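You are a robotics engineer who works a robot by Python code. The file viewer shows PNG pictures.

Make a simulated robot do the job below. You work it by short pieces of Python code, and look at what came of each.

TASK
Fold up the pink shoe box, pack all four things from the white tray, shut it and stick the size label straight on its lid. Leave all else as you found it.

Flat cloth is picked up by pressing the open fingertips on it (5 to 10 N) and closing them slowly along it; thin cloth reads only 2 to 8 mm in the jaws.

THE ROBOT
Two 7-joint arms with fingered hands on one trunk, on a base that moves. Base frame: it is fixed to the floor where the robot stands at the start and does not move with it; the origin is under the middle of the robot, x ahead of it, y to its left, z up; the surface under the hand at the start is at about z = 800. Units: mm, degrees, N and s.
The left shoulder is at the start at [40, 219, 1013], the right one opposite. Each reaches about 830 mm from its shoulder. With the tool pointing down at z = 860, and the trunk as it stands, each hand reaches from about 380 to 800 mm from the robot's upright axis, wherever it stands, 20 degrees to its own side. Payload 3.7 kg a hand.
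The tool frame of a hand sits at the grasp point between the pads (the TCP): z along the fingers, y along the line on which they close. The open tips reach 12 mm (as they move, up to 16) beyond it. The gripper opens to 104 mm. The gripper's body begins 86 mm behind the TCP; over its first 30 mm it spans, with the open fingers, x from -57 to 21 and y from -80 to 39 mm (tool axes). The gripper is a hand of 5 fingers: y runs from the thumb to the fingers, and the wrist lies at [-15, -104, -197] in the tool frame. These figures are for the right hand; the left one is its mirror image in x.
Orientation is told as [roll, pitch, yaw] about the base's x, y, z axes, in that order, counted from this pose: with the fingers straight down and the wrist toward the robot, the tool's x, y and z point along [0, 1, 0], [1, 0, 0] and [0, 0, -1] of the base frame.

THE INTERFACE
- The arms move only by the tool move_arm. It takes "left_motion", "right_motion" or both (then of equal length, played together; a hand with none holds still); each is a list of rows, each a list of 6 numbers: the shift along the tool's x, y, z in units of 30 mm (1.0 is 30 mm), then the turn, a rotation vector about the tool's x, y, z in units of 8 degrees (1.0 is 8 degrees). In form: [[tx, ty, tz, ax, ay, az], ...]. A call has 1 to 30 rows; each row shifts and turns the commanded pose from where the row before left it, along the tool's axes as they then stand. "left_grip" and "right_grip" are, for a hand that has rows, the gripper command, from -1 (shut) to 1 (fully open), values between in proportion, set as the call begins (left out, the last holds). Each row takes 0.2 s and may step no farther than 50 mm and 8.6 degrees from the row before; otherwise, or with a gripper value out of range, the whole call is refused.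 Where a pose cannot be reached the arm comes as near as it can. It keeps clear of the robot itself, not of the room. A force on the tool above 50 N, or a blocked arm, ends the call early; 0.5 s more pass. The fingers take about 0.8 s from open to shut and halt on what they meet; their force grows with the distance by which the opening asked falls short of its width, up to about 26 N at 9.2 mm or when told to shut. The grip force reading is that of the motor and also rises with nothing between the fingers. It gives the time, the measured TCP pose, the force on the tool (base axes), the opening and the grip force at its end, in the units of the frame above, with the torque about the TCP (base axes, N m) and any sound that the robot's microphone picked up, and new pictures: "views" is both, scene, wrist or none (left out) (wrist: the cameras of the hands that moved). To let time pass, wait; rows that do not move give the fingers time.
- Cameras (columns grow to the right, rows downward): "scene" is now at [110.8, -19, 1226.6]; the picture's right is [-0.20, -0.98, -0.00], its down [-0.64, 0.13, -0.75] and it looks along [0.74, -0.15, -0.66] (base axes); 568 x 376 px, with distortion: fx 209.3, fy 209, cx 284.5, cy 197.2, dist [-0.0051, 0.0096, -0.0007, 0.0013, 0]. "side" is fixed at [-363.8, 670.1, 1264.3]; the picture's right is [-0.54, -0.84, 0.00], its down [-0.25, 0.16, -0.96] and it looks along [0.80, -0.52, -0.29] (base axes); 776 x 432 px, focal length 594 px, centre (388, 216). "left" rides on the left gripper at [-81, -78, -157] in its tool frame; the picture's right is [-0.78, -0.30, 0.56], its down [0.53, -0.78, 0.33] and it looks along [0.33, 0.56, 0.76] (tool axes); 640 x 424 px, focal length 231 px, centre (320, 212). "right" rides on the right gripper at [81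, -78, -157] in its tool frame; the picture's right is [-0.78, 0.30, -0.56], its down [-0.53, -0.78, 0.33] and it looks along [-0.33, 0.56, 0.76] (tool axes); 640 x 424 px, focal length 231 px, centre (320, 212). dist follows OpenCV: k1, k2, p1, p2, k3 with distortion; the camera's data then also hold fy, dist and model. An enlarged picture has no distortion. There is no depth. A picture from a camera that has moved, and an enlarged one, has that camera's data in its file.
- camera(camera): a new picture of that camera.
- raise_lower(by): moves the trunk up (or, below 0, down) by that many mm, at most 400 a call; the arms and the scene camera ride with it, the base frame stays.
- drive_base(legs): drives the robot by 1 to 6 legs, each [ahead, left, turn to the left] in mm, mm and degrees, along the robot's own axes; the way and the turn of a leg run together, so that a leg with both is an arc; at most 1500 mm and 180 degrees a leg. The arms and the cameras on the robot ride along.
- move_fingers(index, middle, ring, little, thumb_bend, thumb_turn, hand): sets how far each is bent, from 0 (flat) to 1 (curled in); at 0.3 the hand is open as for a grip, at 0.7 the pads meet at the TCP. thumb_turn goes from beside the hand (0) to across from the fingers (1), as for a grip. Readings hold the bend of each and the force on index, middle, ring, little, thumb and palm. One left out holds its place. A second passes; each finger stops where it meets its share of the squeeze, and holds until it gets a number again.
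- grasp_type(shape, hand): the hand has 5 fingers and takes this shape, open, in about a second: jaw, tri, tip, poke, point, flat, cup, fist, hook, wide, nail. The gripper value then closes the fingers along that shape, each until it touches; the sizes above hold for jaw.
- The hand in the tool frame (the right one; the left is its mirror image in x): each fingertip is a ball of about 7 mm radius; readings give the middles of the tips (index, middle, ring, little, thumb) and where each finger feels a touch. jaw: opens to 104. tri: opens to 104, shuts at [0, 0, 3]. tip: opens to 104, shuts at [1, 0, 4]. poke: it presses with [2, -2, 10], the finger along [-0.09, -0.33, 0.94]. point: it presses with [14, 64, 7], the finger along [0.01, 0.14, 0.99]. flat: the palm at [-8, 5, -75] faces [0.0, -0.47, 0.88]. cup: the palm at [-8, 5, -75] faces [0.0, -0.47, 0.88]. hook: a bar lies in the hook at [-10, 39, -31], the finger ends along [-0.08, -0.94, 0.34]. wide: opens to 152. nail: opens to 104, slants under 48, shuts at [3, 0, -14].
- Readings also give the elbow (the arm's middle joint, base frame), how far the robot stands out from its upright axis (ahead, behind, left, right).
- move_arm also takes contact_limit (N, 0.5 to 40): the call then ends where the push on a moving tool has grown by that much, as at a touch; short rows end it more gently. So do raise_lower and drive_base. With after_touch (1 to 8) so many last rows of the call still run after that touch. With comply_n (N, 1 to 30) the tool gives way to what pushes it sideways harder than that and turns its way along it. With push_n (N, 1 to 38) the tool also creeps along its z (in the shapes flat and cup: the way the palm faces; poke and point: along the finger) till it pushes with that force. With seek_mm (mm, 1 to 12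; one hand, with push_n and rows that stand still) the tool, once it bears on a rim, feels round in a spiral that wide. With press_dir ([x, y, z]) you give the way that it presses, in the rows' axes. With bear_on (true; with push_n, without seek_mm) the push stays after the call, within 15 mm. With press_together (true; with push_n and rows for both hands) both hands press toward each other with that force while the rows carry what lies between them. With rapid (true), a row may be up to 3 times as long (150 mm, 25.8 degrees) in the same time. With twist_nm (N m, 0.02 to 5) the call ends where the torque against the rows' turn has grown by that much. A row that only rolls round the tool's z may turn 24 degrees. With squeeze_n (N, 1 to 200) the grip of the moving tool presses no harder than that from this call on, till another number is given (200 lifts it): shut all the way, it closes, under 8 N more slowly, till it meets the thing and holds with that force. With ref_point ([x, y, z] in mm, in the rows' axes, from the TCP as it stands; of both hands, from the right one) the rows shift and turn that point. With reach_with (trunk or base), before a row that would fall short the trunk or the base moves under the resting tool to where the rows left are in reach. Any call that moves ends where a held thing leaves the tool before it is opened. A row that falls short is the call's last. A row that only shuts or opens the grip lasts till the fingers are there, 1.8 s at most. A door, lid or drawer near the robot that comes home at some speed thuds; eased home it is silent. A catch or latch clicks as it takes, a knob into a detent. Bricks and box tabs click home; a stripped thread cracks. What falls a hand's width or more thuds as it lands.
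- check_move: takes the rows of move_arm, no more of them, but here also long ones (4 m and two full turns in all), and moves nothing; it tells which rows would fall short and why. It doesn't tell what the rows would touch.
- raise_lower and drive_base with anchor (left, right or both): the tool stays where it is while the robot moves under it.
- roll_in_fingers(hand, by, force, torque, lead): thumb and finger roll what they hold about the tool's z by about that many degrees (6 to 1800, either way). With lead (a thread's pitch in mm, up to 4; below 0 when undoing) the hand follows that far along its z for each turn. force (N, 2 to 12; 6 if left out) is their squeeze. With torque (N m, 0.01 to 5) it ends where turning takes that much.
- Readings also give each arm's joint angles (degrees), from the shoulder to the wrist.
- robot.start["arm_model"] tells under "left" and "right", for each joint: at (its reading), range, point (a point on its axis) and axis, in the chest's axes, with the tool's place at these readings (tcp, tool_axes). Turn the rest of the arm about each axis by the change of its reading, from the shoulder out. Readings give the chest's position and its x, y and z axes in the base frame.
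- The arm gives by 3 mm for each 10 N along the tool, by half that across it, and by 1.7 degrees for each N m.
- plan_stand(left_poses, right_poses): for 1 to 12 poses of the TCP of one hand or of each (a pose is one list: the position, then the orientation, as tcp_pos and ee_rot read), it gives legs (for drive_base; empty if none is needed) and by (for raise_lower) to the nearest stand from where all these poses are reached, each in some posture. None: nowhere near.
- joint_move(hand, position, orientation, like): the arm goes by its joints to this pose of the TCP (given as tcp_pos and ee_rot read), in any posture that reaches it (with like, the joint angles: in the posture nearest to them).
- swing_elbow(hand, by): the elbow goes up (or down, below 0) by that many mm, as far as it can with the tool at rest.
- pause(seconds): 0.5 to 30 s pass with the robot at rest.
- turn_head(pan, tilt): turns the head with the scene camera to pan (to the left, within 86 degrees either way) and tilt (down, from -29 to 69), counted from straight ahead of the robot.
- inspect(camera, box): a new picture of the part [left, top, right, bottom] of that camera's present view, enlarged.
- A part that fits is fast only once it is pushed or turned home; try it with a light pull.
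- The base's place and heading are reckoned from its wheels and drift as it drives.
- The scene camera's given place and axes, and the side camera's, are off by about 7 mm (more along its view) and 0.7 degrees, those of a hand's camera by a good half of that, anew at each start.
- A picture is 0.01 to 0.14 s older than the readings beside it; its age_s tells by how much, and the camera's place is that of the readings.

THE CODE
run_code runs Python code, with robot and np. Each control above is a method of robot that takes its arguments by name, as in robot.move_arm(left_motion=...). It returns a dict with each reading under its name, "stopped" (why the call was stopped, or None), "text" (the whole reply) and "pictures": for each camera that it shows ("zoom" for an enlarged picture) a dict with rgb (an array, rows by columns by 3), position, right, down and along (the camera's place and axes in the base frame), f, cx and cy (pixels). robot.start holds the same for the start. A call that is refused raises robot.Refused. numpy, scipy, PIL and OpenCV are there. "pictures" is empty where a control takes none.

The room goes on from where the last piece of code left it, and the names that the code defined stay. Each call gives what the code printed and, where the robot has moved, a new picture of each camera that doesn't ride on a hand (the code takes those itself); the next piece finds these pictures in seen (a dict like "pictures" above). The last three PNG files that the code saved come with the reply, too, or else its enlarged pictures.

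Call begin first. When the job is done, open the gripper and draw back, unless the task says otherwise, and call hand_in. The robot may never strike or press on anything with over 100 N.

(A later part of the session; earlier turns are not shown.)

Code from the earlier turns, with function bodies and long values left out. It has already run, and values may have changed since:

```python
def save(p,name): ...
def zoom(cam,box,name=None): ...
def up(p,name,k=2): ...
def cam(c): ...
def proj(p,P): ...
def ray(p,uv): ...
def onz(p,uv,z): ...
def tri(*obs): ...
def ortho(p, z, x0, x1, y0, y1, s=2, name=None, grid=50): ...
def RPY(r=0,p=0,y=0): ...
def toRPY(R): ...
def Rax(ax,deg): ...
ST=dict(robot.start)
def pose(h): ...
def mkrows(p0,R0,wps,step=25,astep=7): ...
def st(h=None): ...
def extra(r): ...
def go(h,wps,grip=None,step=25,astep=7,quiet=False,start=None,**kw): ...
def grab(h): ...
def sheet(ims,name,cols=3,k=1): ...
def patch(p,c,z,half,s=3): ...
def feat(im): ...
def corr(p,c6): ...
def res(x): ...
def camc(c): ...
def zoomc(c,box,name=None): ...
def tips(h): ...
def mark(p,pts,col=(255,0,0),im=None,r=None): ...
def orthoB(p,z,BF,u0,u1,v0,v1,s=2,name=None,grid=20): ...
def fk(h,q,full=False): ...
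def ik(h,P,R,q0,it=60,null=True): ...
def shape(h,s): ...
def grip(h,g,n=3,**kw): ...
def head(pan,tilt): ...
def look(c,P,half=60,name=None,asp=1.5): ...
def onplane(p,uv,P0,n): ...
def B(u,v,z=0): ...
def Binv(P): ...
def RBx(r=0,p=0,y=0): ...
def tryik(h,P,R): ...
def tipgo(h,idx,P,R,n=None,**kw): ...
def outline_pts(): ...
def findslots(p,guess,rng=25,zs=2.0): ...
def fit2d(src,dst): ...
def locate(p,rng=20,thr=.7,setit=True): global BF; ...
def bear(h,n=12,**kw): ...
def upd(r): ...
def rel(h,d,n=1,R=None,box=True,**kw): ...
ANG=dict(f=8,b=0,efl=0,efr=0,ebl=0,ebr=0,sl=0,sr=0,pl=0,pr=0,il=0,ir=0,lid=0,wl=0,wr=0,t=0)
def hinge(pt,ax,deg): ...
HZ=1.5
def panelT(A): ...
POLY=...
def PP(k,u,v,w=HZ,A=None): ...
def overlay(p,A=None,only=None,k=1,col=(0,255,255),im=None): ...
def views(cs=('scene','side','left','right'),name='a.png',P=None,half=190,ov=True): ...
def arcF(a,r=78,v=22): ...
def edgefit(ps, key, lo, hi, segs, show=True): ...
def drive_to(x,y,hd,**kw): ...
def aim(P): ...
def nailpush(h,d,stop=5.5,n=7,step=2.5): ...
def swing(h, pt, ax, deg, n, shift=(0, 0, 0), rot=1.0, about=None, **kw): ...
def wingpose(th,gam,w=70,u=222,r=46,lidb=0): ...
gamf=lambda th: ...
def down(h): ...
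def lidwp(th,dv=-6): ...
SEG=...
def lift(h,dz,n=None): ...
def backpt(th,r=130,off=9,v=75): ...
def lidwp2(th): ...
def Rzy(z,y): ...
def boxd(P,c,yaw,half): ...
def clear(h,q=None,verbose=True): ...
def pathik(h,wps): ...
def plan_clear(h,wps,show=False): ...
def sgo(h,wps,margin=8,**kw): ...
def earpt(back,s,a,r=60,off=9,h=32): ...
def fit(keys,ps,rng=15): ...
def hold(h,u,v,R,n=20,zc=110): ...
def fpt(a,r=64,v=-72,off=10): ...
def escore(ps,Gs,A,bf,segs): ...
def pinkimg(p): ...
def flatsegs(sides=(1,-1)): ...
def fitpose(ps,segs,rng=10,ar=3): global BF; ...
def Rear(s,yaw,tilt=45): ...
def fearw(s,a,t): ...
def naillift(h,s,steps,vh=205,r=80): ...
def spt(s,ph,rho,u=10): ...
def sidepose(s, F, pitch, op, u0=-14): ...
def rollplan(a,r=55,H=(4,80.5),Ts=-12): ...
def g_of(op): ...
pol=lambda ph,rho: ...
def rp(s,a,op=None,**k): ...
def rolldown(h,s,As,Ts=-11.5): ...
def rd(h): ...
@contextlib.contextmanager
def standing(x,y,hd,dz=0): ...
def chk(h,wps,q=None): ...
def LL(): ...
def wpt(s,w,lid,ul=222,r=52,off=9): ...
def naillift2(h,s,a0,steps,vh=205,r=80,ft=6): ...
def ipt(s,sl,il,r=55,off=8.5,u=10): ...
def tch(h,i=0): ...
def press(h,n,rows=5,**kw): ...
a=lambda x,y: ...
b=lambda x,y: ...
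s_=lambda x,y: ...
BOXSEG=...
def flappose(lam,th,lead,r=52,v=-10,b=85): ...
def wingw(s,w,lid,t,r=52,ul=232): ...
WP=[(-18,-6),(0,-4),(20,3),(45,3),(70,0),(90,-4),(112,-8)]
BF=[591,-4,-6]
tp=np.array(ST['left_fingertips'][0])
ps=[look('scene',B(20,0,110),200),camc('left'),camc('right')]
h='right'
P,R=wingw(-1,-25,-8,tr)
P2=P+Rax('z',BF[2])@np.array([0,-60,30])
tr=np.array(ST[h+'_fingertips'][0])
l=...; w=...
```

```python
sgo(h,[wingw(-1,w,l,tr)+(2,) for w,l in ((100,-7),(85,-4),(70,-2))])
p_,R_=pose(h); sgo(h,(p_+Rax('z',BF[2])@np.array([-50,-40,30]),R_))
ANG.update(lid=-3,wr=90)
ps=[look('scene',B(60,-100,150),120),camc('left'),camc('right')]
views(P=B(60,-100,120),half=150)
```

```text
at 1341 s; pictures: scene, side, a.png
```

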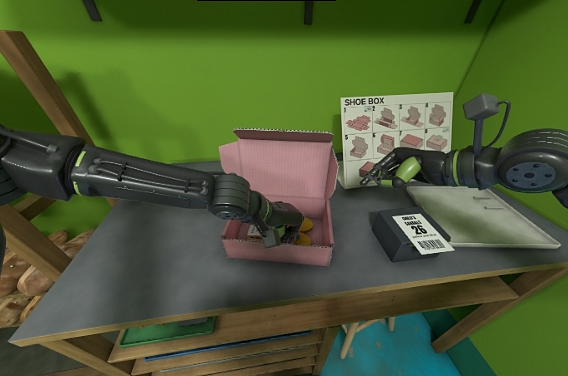

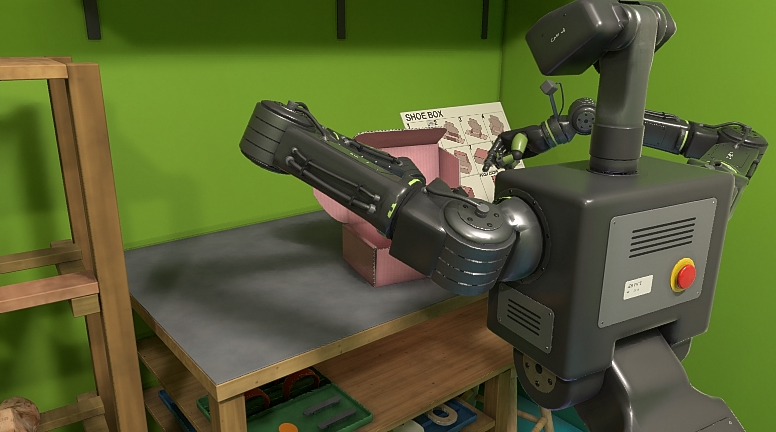

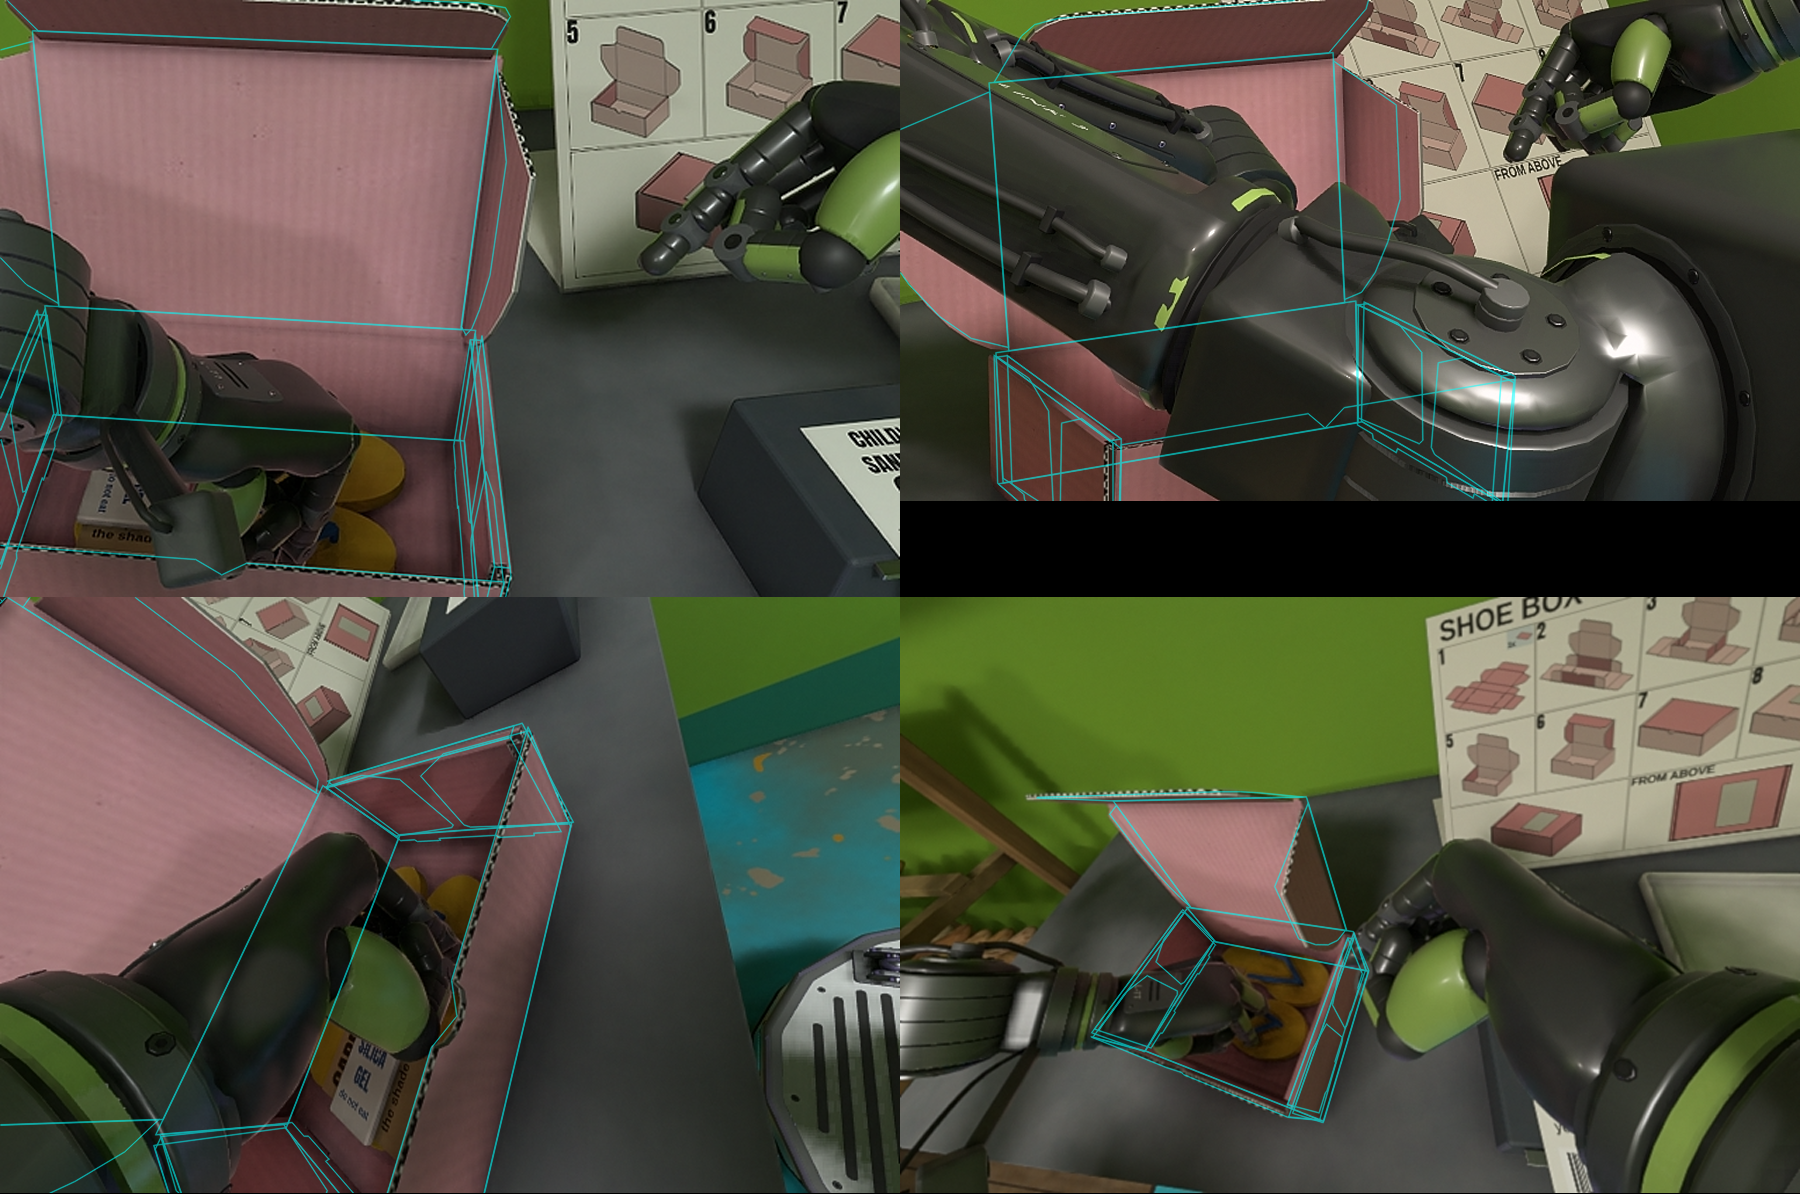

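```python
sgo(h,[wingw(-1,65,-2,tr)])
for w,l in [(85,-2),(100,-3),(112,-4),(121,-5),(128,-6)]:
    r=sgo(h,wingw(-1,w,l,tr)+(2,),contact_limit=5); print(w,Binv(tips(h))[0],ST[h+'_force'],ST[h+'_finger forces'])
    if r['stopped']: break
upd(robot.pause(seconds=1.5))
sgo(h,[wingw(-1,w,l,tr)+(2,) for w,l in ((112,-4),(95,-3),(78,-2))])
p_,R_=pose(h); sgo(h,(p_+Rax('z',BF[2])@np.array([-50,-40,30]),R_))
ANG.update(lid=-1,wr=90)
ps=[look('scene',B(50,-110,150),90),look('left',B(50,-110,150),90),look('right',B(50,-110,150),90)]
sheet([overlay(p,k=900/p['rgb'].shape[1],only=['lid','wr','pr']) for p in ps],'a.png',2)
```

```text
85 [  48.  -123.3  160.9] [-0.1, -0.8, 0.6] [0.3, 0.1, 0.0, 0.1, 0.0, 0.0]
100 [  45.  -111.8  158.4] [-0.8, -2.1, 0.3] [1.1, 0.0, 0.0, 0.0, 0.1, 0.0]
112 [  45.6 -101.   163.5] [-0.2, -2.2, 0.3] [1.6, 0.1, 0.0, 0.1, 0.0, 0.0]
121 [ 54.3 -94.6 162.9] [-0.9, -1.6, 1.6] [2.4, 0.1, 0.0, 0.1, 0.0, 0.1]
128 [ 57.8 -87.6 160.1] [-1.7, -2.8, 0.0] [2.9, 0.0, 0.0, 0.0, 0.1, 0.0]
at 1351 s; pictures: scene, side, a.png
```

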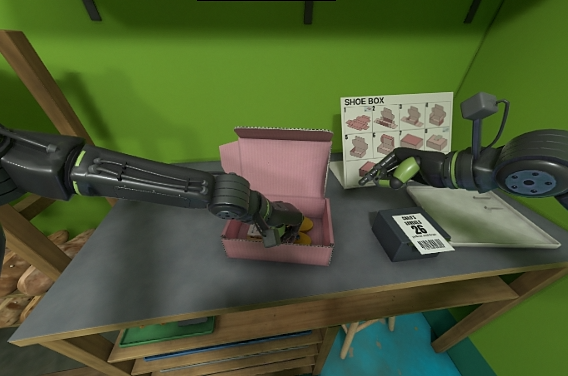

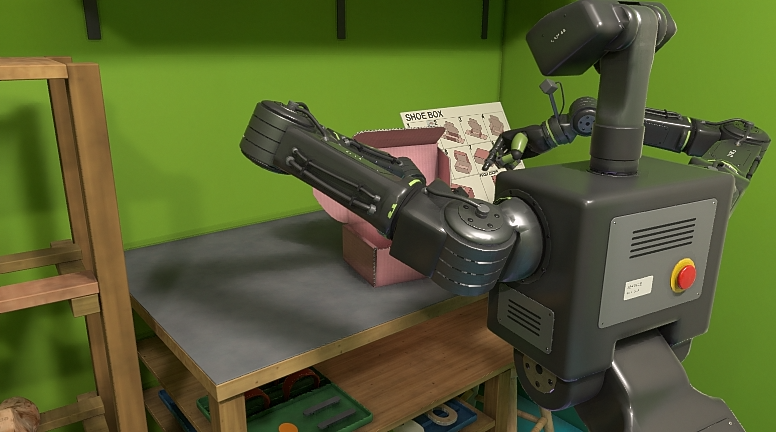

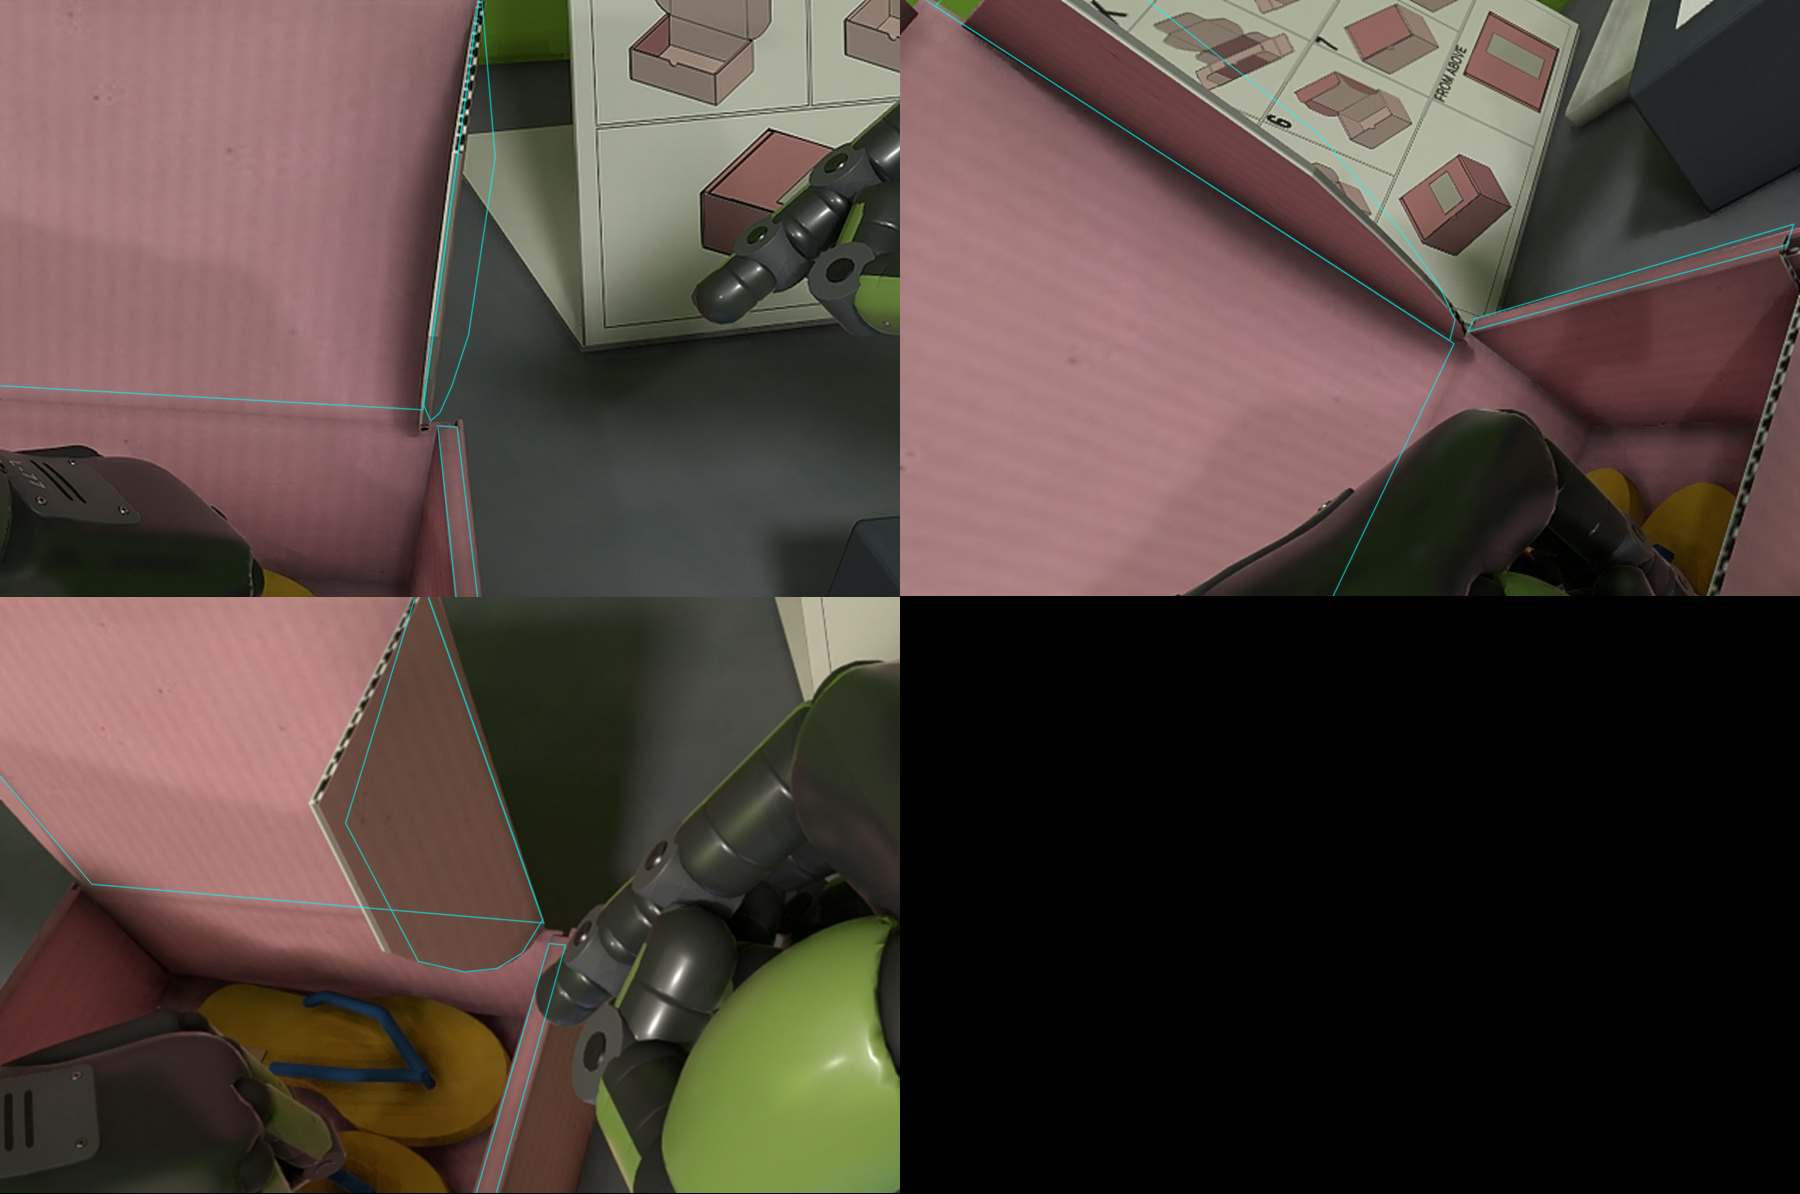

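```python
ANG.update(wr=98)
lift('left',130); sgo('left',(B(-60,200,190),RBx(0,-10,-50)))
h='right'; sgo(h,(B(-70,-130,170),RBx(0,-5,50))); shape(h,'jaw'); grip(h,1,3); shape(h,'poke'); upd(robot.pause(seconds=.6)); tr=np.array(ST[h+'_fingertips'][0]); print(tr)
drive_to(135,20,-5)
aim(B(20,30,110)); ps=[look('scene',B(20,0,110),200),camc('left'),camc('right')]; fitpose(ps,BOXSEG,rng=6,ar=2)
R=RBx(0,-3,50)
sgo(h,[(B(-36,-28,130)-R@tr,R),(B(-36,-28,36)-R@tr,R)],contact_limit=3)
go(h,(B(-36,-28,16)-R@tr,R,8),contact_limit=3,quiet=True); bear(h,16,press_dir=down(h)); print(Binv(tips(h))[0])
tp=np.array(ST['left_fingertips'][0]); print(tp)
chk('left',[(str(w),wingw(1,w,l,tp)) for w,l in [(-45,-2),(-20,0),(40,3),(125,-5)]])
views(P=B(60,100,120),half=150)
```

```text
L [554.8 -30.8 837.3] [  0.2  -3.5 -57. ] F [-0.1 -0.4  0.4] op 0.2 ff [0. 0. 0. 0. 0. 0.] J [ 116   32 -119  116   78  -33   40]
   err [-0.3 -0.1  7.6] 0.7
[ 2.6 -1.3  3.2]
base [132.1, 21.5, -5.2] out [482.0, 419.0, 587.0, 525.0]
BF [593.4 -12.   -6.4] was [591.4  -9.3  -6.9] 587 766
  >> stopped in row 8 (right hand): the force on the tool changed by as much as was asked; the commanded pose now lies on the row's line, as far along as the tool got
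R [557.9 -34.8 822.7] [ 0.  -3.8 43.5] F [ 0.3  0.4 15.5] op 0.1 ff [16.1  0.   0.1  0.1  0.   0. ] J [ 100   38 -101  120   66  -49   44]
[-36.9 -26.2  19.9]
[-2.7 -0.7  3.8]
  -45 [ 78  33 -48  54 109 -78   7] 0.0 0.0 sh-wr 561 (105, 'upper', 'table')
  -20 [ 72  35 -37  62 102 -82  12] 0.0 0.0 sh-wr 544 (81, 'upper', 'table')
  40 [ 60  49 -33  93  97 -70  36] 0.0 0.0 sh-wr 450 (55, 'upper', 'table')
  125 [ 64  48 -43 119  58 -69  91] 0.0 0.0 sh-wr 344 (63, 'upper', 'table')
at 1378 s; pictures: scene, side, a.png
```

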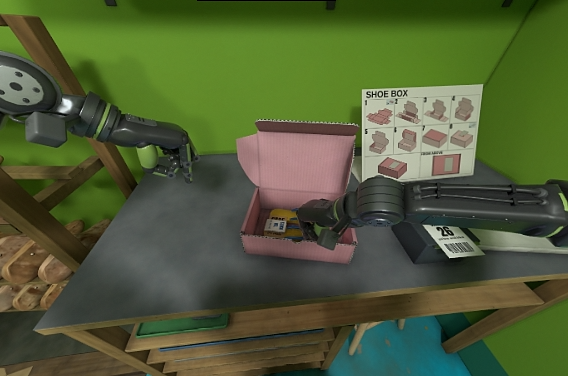

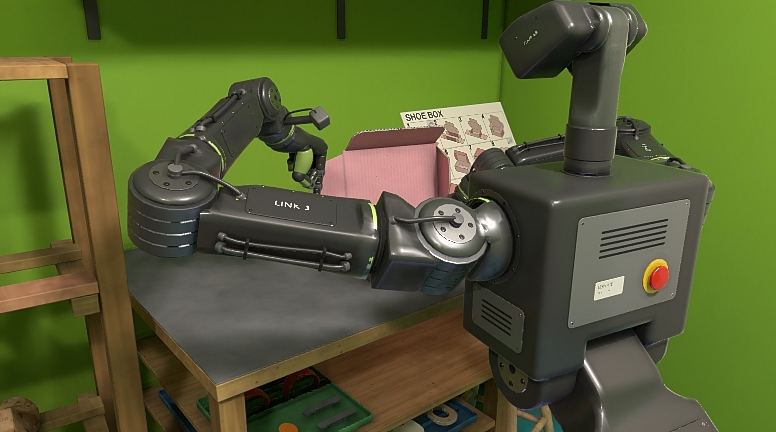

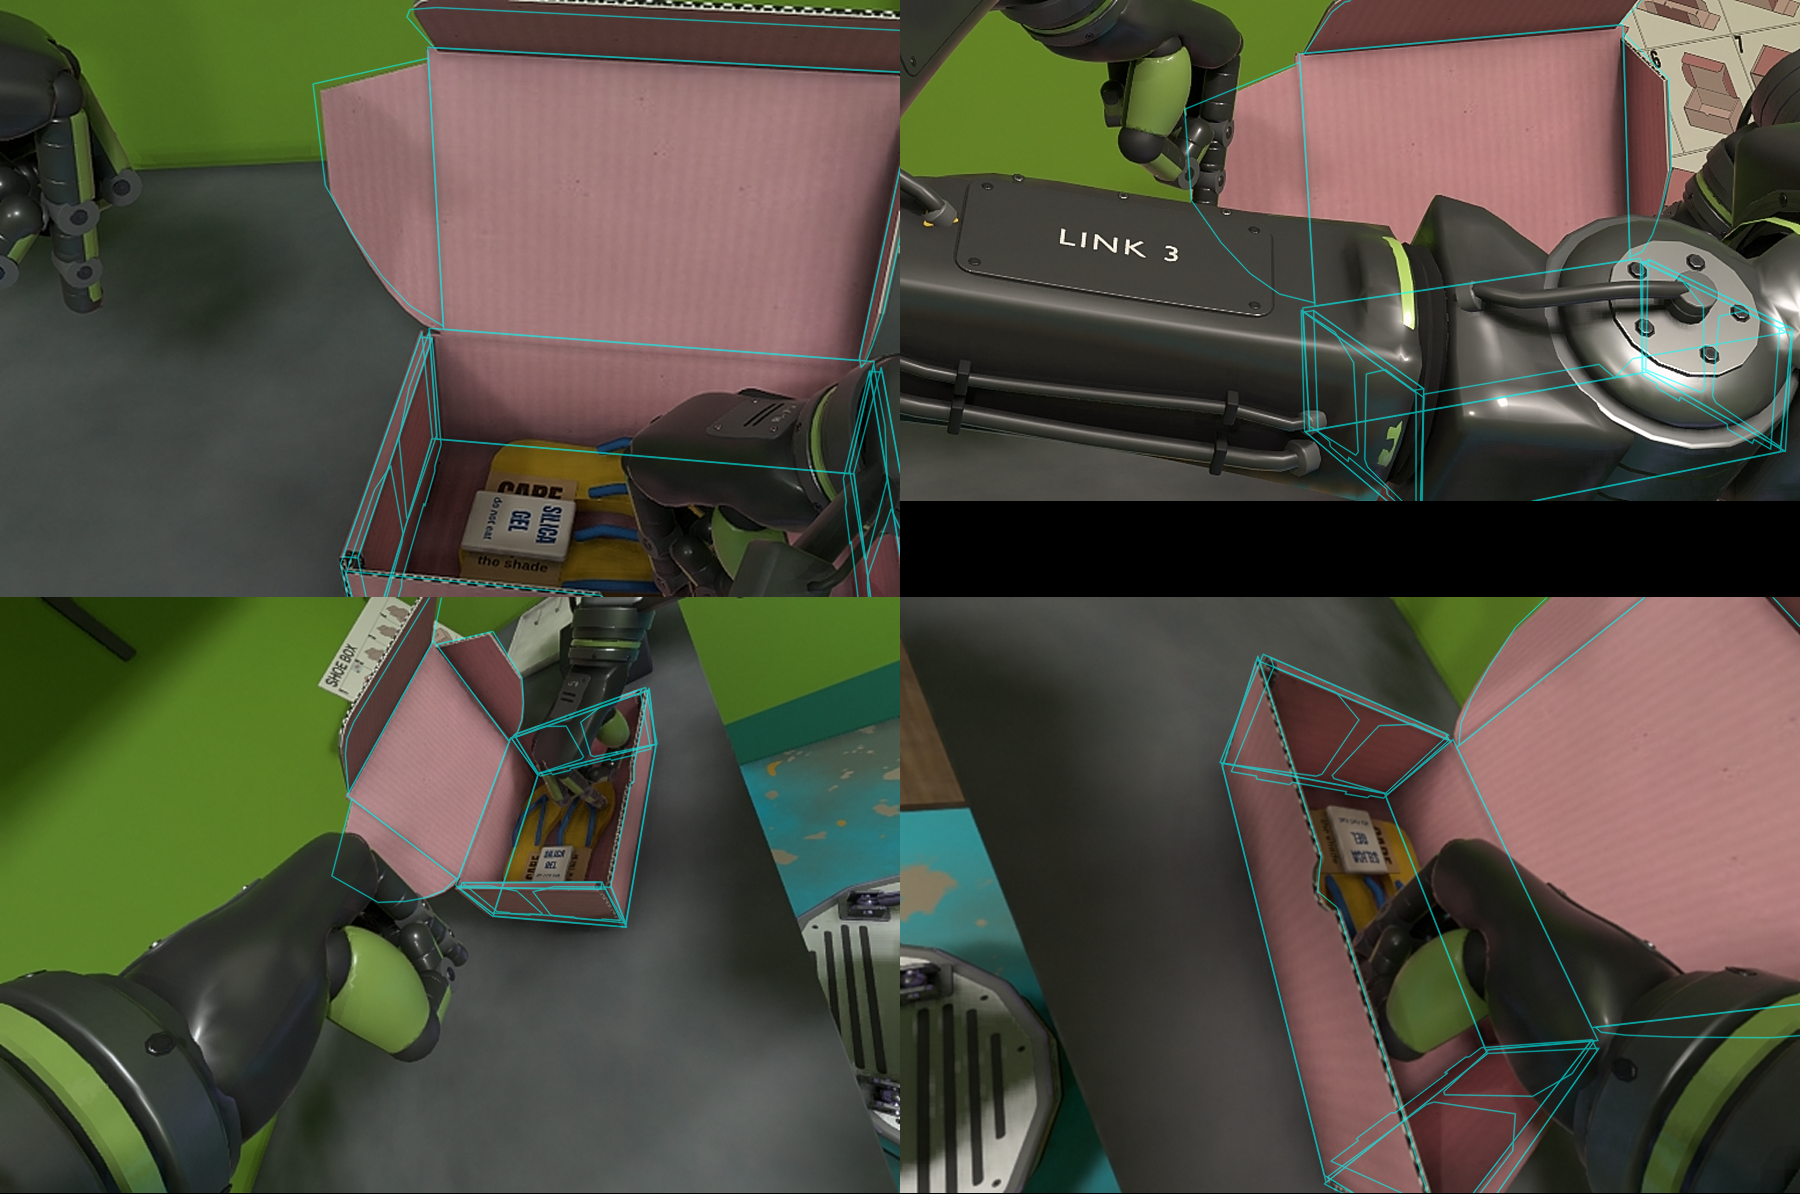

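```python
h='left'; P,R=wingw(1,-45,-2,tp); P2=P+Rax('z',BF[2])@np.array([0,75,30])
sgo(h,[(P2+Rax('z',BF[2])@np.array([-60,25,10]),R),(P2,R)]); r=sgo(h,(P,R),contact_limit=2.5); clear(h)
for w,l in [(-28,-2),(-12,0),(4,3),(20,5),(36,6),(50,5),(64,3),(78,1),(90,-1),(102,-3),(112,-4),(119,-5)]:
    r=sgo(h,wingw(1,w,l,tp)+(2,),contact_limit=5); print(w,Binv(tips(h))[0],ST[h+'_force'],ST[h+'_finger forces'])
    if r['stopped']: break
else:
    upd(robot.pause(seconds=1))
    sgo(h,[wingw(1,w,l,tp)+(2,) for w,l in ((108,-4),(92,-2),(72,0))])
    p_,R_=pose(h); sgo(h,(p_+Rax('z',BF[2])@np.array([-50,40,30]),R_))
ANG.update(lid=2,wl=90)
ps=[look('scene',B(50,110,150),90),look('left',B(50,110,150),90),look('right',B(50,110,150),90),look('scene',B(30,0,150),170)]
sheet([overlay(p,k=900/p['rgb'].shape[1],only=['lid','wl','pl','wr']) for p in ps],'a.png',2)
```

```text
left clear [(118, 'fore', 'rack'), (118, 'upper', 'rack'), (164, 'upper', 'table')] elbow [ 464.  395. 1033.]
-28 [128.3 153.5 150.6] [-0.2, 0.2, 0.7] [0.0, 0.0, 0.1, 0.0, 0.3, 0.1]
-12 [112.3 161.9 151.1] [0.8, 0.0, 0.4] [0.4, 0.1, 0.0, 0.1, 0.1, 0.0]
4 [ 94.2 163.5 155.5] [0.8, 0.2, -0.4] [0.5, 0.1, 0.0, 0.0, 0.0, 0.0]
20 [ 79.5 163.  154. ] [0.9, -0.3, -0.4] [1.1, 0.0, 0.1, 0.0, 0.1, 0.0]
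36 [ 63.8 160.  151.8] [1.6, 0.4, -0.1] [1.5, 0.0, 0.0, 0.1, 0.1, 0.1]
50 [ 54.5 153.5 154.4] [1.7, 1.1, -2.4] [2.2, 0.0, 0.1, 0.0, 0.1, 0.0]
64 [ 45.9 144.2 155.8] [1.8, 1.9, -0.4] [2.1, 0.2, 0.0, 0.1, 0.0, 0.1]
78 [ 39.6 132.1 158.4] [1.9, 2.9, -0.3] [2.5, 0.1, 0.1, 0.0, 0.0, 0.0]
90 [ 37.7 122.8 161.3] [1.1, 2.0, -0.1] [2.1, 0.0, 0.0, 0.1, 0.0, 0.0]
102 [ 38.2 110.4 164.8] [1.0, 2.2, 0.4] [2.0, 0.0, 0.1, 0.0, 0.1, 0.0]
112 [ 38.2 104.4 165.2] [0.6, 1.7, -0.7] [2.1, 0.0, 0.0, 0.0, 0.1, 0.0]
119 [ 40.6  94.3 164.8] [0.1, 2.7, 0.3] [2.1, 0.0, 0.0, 0.1, 0.0, 0.1]
at 1402 s; pictures: scene, side, a.png
```

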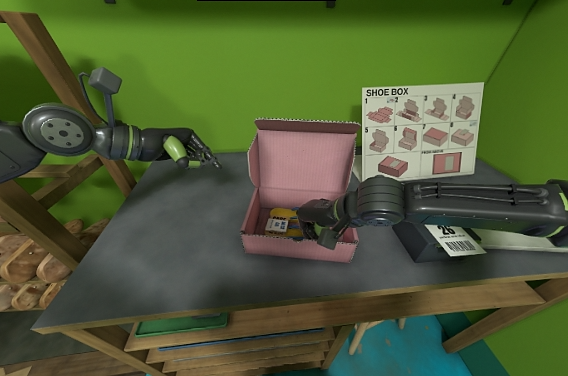

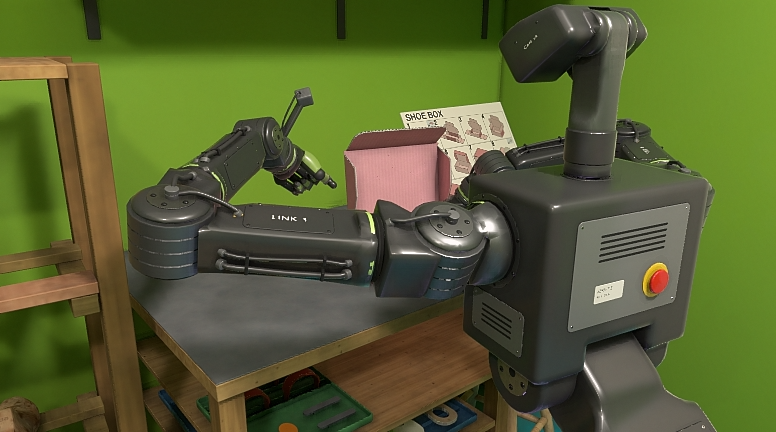

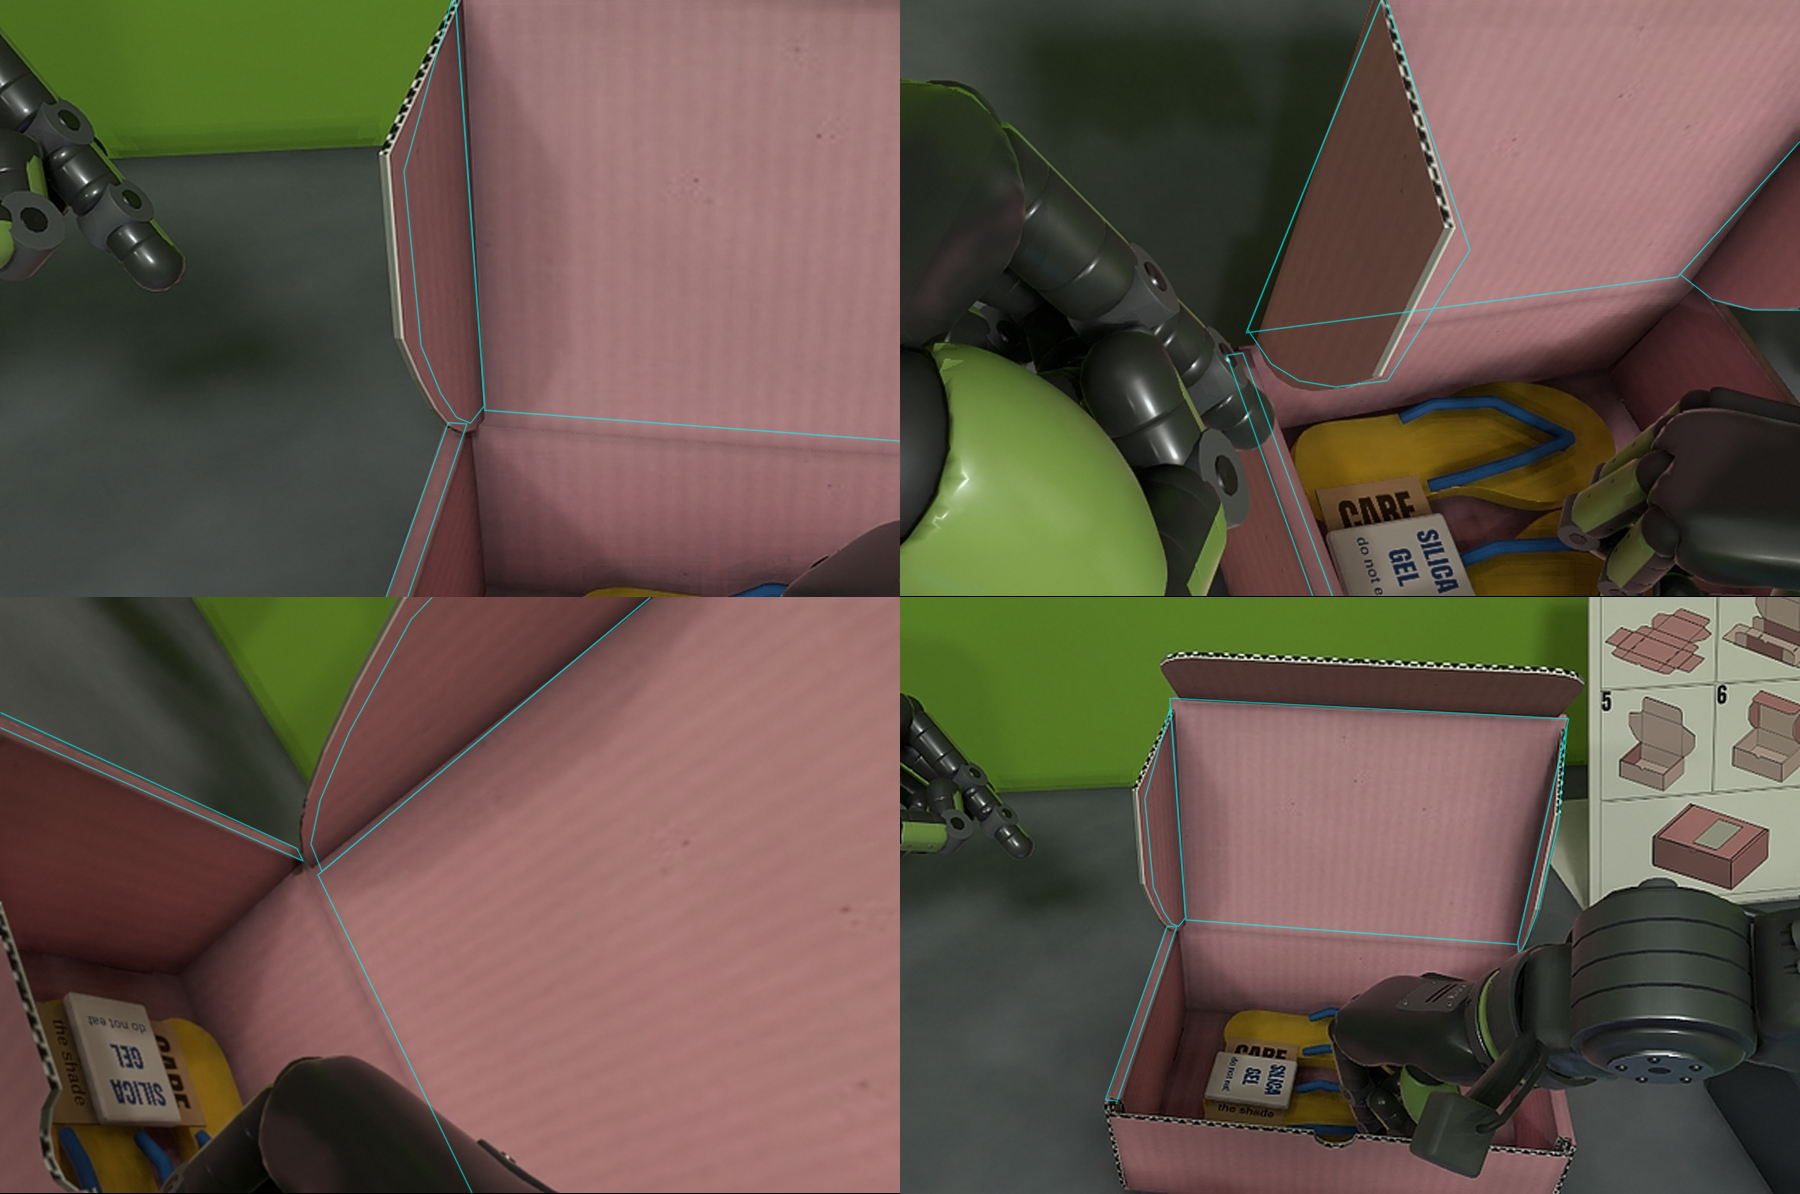

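```python
import inspect as _i
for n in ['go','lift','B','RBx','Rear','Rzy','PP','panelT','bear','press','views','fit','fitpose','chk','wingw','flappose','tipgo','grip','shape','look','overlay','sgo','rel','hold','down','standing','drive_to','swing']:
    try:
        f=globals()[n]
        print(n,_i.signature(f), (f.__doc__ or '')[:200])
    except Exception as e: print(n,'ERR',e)
print(ANG,BF,HZ)
print(pose('left'),pose('right'))
print(tp,tr)
```

```text
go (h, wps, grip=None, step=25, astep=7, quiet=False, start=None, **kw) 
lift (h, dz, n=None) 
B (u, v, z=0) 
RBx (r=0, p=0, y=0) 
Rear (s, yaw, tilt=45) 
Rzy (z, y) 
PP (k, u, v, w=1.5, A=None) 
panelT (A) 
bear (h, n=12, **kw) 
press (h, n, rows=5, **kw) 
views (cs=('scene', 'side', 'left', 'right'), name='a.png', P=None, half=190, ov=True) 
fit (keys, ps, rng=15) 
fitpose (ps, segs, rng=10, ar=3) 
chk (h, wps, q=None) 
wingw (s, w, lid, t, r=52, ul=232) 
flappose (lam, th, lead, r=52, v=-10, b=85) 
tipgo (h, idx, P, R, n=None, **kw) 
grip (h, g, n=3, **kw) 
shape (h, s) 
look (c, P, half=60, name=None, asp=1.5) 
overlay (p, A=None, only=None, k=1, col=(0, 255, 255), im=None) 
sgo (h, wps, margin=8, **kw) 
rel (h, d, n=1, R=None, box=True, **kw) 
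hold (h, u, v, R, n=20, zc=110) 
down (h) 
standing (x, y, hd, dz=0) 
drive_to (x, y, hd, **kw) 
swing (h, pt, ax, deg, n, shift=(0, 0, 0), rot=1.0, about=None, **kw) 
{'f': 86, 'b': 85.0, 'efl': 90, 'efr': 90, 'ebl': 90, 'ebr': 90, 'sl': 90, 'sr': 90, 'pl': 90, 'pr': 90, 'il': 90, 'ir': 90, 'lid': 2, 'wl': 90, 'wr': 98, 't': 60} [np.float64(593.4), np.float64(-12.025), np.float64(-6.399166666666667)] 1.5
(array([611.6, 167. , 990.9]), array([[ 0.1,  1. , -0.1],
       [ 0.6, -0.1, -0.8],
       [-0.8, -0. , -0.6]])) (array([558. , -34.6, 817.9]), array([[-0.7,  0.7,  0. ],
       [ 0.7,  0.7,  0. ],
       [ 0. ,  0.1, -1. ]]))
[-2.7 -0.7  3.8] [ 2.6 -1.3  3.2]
at 1402 s; pictures: none, as the robot has not moved
```

```python
views(P=B(20,0,130),half=220,ov=False)
print(standing)
import dis
print(robot.start.keys())
print({k:v for k,v in SEG.items()} if len(str(SEG))<3000 else list(SEG.keys()))
print(POLY)
```

```text
<function standing at 0x7fa90e9c7060>
dict_keys(['stopped', 'text', 'clock', 'left_tcp_pos', 'left_ee_rot', 'left_force', 'left_torque', 'left_opening', 'left_gripper_force', 'left_shape', 'left_bend', 'left_finger forces', 'left_fingertips', 'left_joint angles', 'left_elbow', 'right_tcp_pos', 'right_ee_rot', 'right_force', 'right_torque', 'right_opening', 'right_gripper_force', 'right_shape', 'right_bend', 'right_finger forces', 'right_fingertips', 'right_joint angles', 'right_elbow', 'trunk travel left (down, up)', 'robot x, y, heading', 'stands out', 'chest position', 'chest axes', 'head pan, tilt', 'pictures', 'arm_model'])
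{'b': [('ebl', ((139, 195), (85, 195))), ('ebr', ((139, -195), (85, -195))), ('ebr', ((155, -122), (152, -169))), ('ebl', ((155, 122), (152, 169)))], 'lid': [('wr', ((227, -182), (282, -182))), ('wr', ((282, -182), (306, -112))), ('lid', ((312, -105), (312, 105)))], 'f': [('f', ((-157, 20), (-157, 118))), ('f', ((-157, -20), (-157, -118))), ('efl', ((-139, 195), (-85, 195))), ('efr', ((-139, -195), (-85, -195)))], 'wl': [('wl', ((227, 182), (282, 182))), ('wl', ((200, 166), (227, 182))), ('wl', ((282, 182), (306, 112)))], 'wr': [('wr', ((227, -182), (282, -182))), ('wr', ((200, -166), (227, -182))), ('wr', ((282, -182), (306, -112)))], 'ebl': [('ebl', ((139, 195), (87, 195))), ('ebl', ((155, 122), (152, 169))), ('ebl', ((152, 169), (139, 195))), ('ebl', ((82, 130), (82, 190)))], 'efl': [('efl', ((-139, 195), (-87, 195))), ('efl', ((-155, 122), (-152, 169))), ('efl', ((-152, 169), (-139, 195))), ('efl', ((-82, 130), (-82, 190)))], 'ebr': [('ebr', ((139, -195), (87, -195))), ('ebr', ((155, -122), (152, -169))), ('ebr', ((152, -169), (139, -195))), ('ebr', ((82, -130), (82, -190)))], 'efr': [('efr', ((-139, -195), (-87, -195))), ('efr', ((-155, -122), (-152, -169))), ('efr', ((-152, -169), (-139, -195))), ('efr', ((-82, -130), (-82, -190)))], 'il': [('il', ((-77, 210), (-74, 283))), ('il', ((77, 210), (74, 283))), ('il', ((-25, 285), (25, 285))), ('il', ((-73, 285), (-57, 285))), ('il', ((57, 285), (73, 285)))], 'sl': [('sl', ((-80, 126), (-81, 200))), ('sl', ((80, 126), (81, 200)))], 'ir': [('ir', ((-77, -210), (-74, -283))), ('ir', ((77, -210), (74, -283))), ('ir', ((-25, -285), (25, -285))), ('ir', ((-73, -285), (-57, -285))), ('ir', ((57, -285), (73, -285)))], 'sr': [('sr', ((-80, -126), (-81, -200))), ('sr', ((80, -126), (81, -200)))], 't': [('t', ((381, -90), (381, 90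))), ('t', ((315, 109), (364, 109))), ('t', ((315, -109), (364, -109)))], 'lid2': [('wr', ((227, -182), (282, -182))), ('wr', ((282, -182), (306, -112))), ('lid', ((312, -105), (312, 105)))]}
{'base': [(-79, -123), (-79, 123), (79, 123), (79, -123)], 'f': [(-79, -120), (-79, 120), (-157, 120), (-157, 11), (-147, 0), (-157, -11), (-157, -120)], 'b': [(79, -120), (79, 120), (157, 120), (157, -120)], 'lid': [(157, -112), (157, 112), (311, 112), (311, -112)], 't': [(311, -109), (311, 109), (364, 109), (376, 105), (381, 93), (381, -93), (376, -105), (364, -109)], 'efl': [(-155, 120), (-152, 169), (-139, 195), (-85, 195), (-82, 191), (-82, 120)], 'ebl': [(155, 120), (152, 169), (139, 195), (85, 195), (82, 191), (82, 120)], 'sl': [(-80, 123), (-81, 201), (81, 201), (80, 123)], 'pl': [(-77, 201), (-77, 207.5), (77, 207.5), (77, 201)], 'il': [(-77, 207.5), (-74, 285), (-56, 285), (-55, 288), (-28, 288), (-27, 285), (27, 285), (28, 288), (55, 288), (56, 285), (74, 285), (77, 207.5)], 'wl': [(159, 112), (166, 133), (180, 150), (200, 166), (227, 182), (282, 182), (306, 112)], 'efr': [(-155, -120), (-152, -169), (-139, -195), (-85, -195), (-82, -191), (-82, -120)], 'ebr': [(155, -120), (152, -169), (139, -195), (85, -195), (82, -191), (82, -120)], 'sr': [(-80, -123), (-81, -201), (81, -201), (80, -123)], 'pr': [(-77, -201), (-77, -207.5), (77, -207.5), (77, -201)], 'ir': [(-77, -207.5), (-74, -285), (-56, -285), (-55, -288), (-28, -288), (-27, -285), (27, -285), (28, -288), (55, -288), (56, -285), (74, -285), (77, -207.5)], 'wr': [(159, -112), (166, -133), (180, -150), (200, -166), (227, -182), (282, -182), (306, -112)]}
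at 1402 s; pictures: a.png
```

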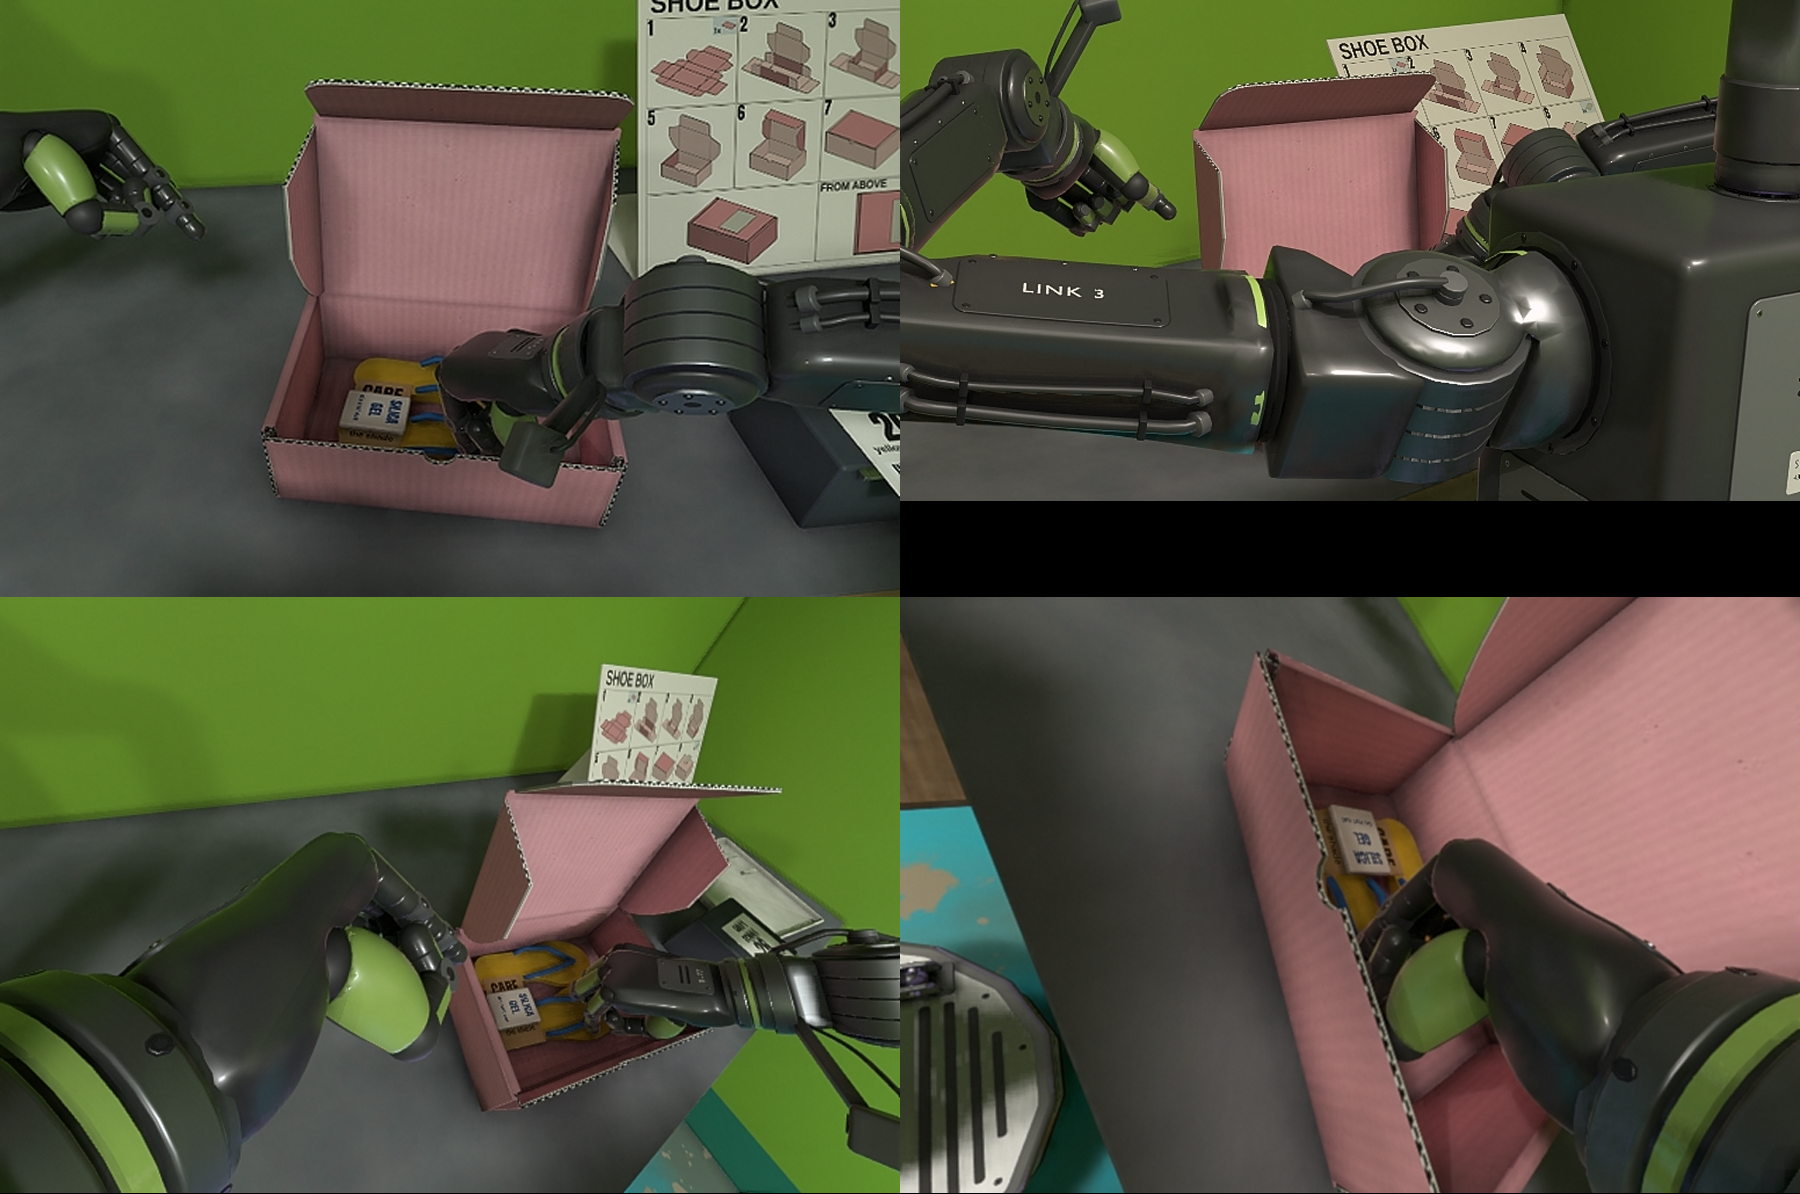

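```python
for w in (60,70,85,100,115,124):
    P,R=wingw(1,w,ANG['lid'],tp)
    print(w,Binv(P),toRPY(R),Binv(P+R@tp))
    A=dict(ANG,wl=w); print('   ',Binv(PP('wl',232,112+52,0,A)))
print(Binv(pose('left')[0]),toRPY(pose('left')[1]))
rd('left');rd('right')
```

```text
60 [ 50.3 150.4 156.6] [-50.    0.  -10.8] [ 49.2 145.8 156.2]
    [ 45.5 139.3 156.4]
70 [ 44.7 142.9 156.9] [-50.  -0.  -7.] [ 44.  138.2 156.5]
    [ 41.4 131.2 156.6]
85 [ 39.  130.2 157.1] [-50.    0.   -1.1] [ 38.8 125.5 156.8]
    [ 38.1 118.  156.8]
100 [ 36.8 116.5 157.2] [-50.    0.    4.7] [ 37.  111.8 156.9]
    [ 38.3 104.4 156.8]
115 [ 38.3 102.8 157.1] [-50.    0.    8.6] [ 38.9  98.2 156.8]
    [ 42.   91.4 156.6]
124 [ 41.1  95.1 157. ] [-50.    0.    8.6] [ 41.6  90.4 156.6]
    [ 45.8  84.2 156.4]
[ -1.9 179.9 189.9] [-50.1   0.1  -6.2]
0.2 [ -4.7 221.9 212.7] [ -4.1 207.7 220.7] [0.3, -0.4, 0.7] [0.0, 0.0, 0.1, 0.0, 0.0, 0.1]
0.1 [-30.  -37.5  62.7] [-41.4 -26.7  57.6] [-1.5, -0.9, 16.0] [16.3, 0.0, 0.1, 0.0, 0.0, 0.0]
at 1402 s; pictures: none, as the robot has not moved
```

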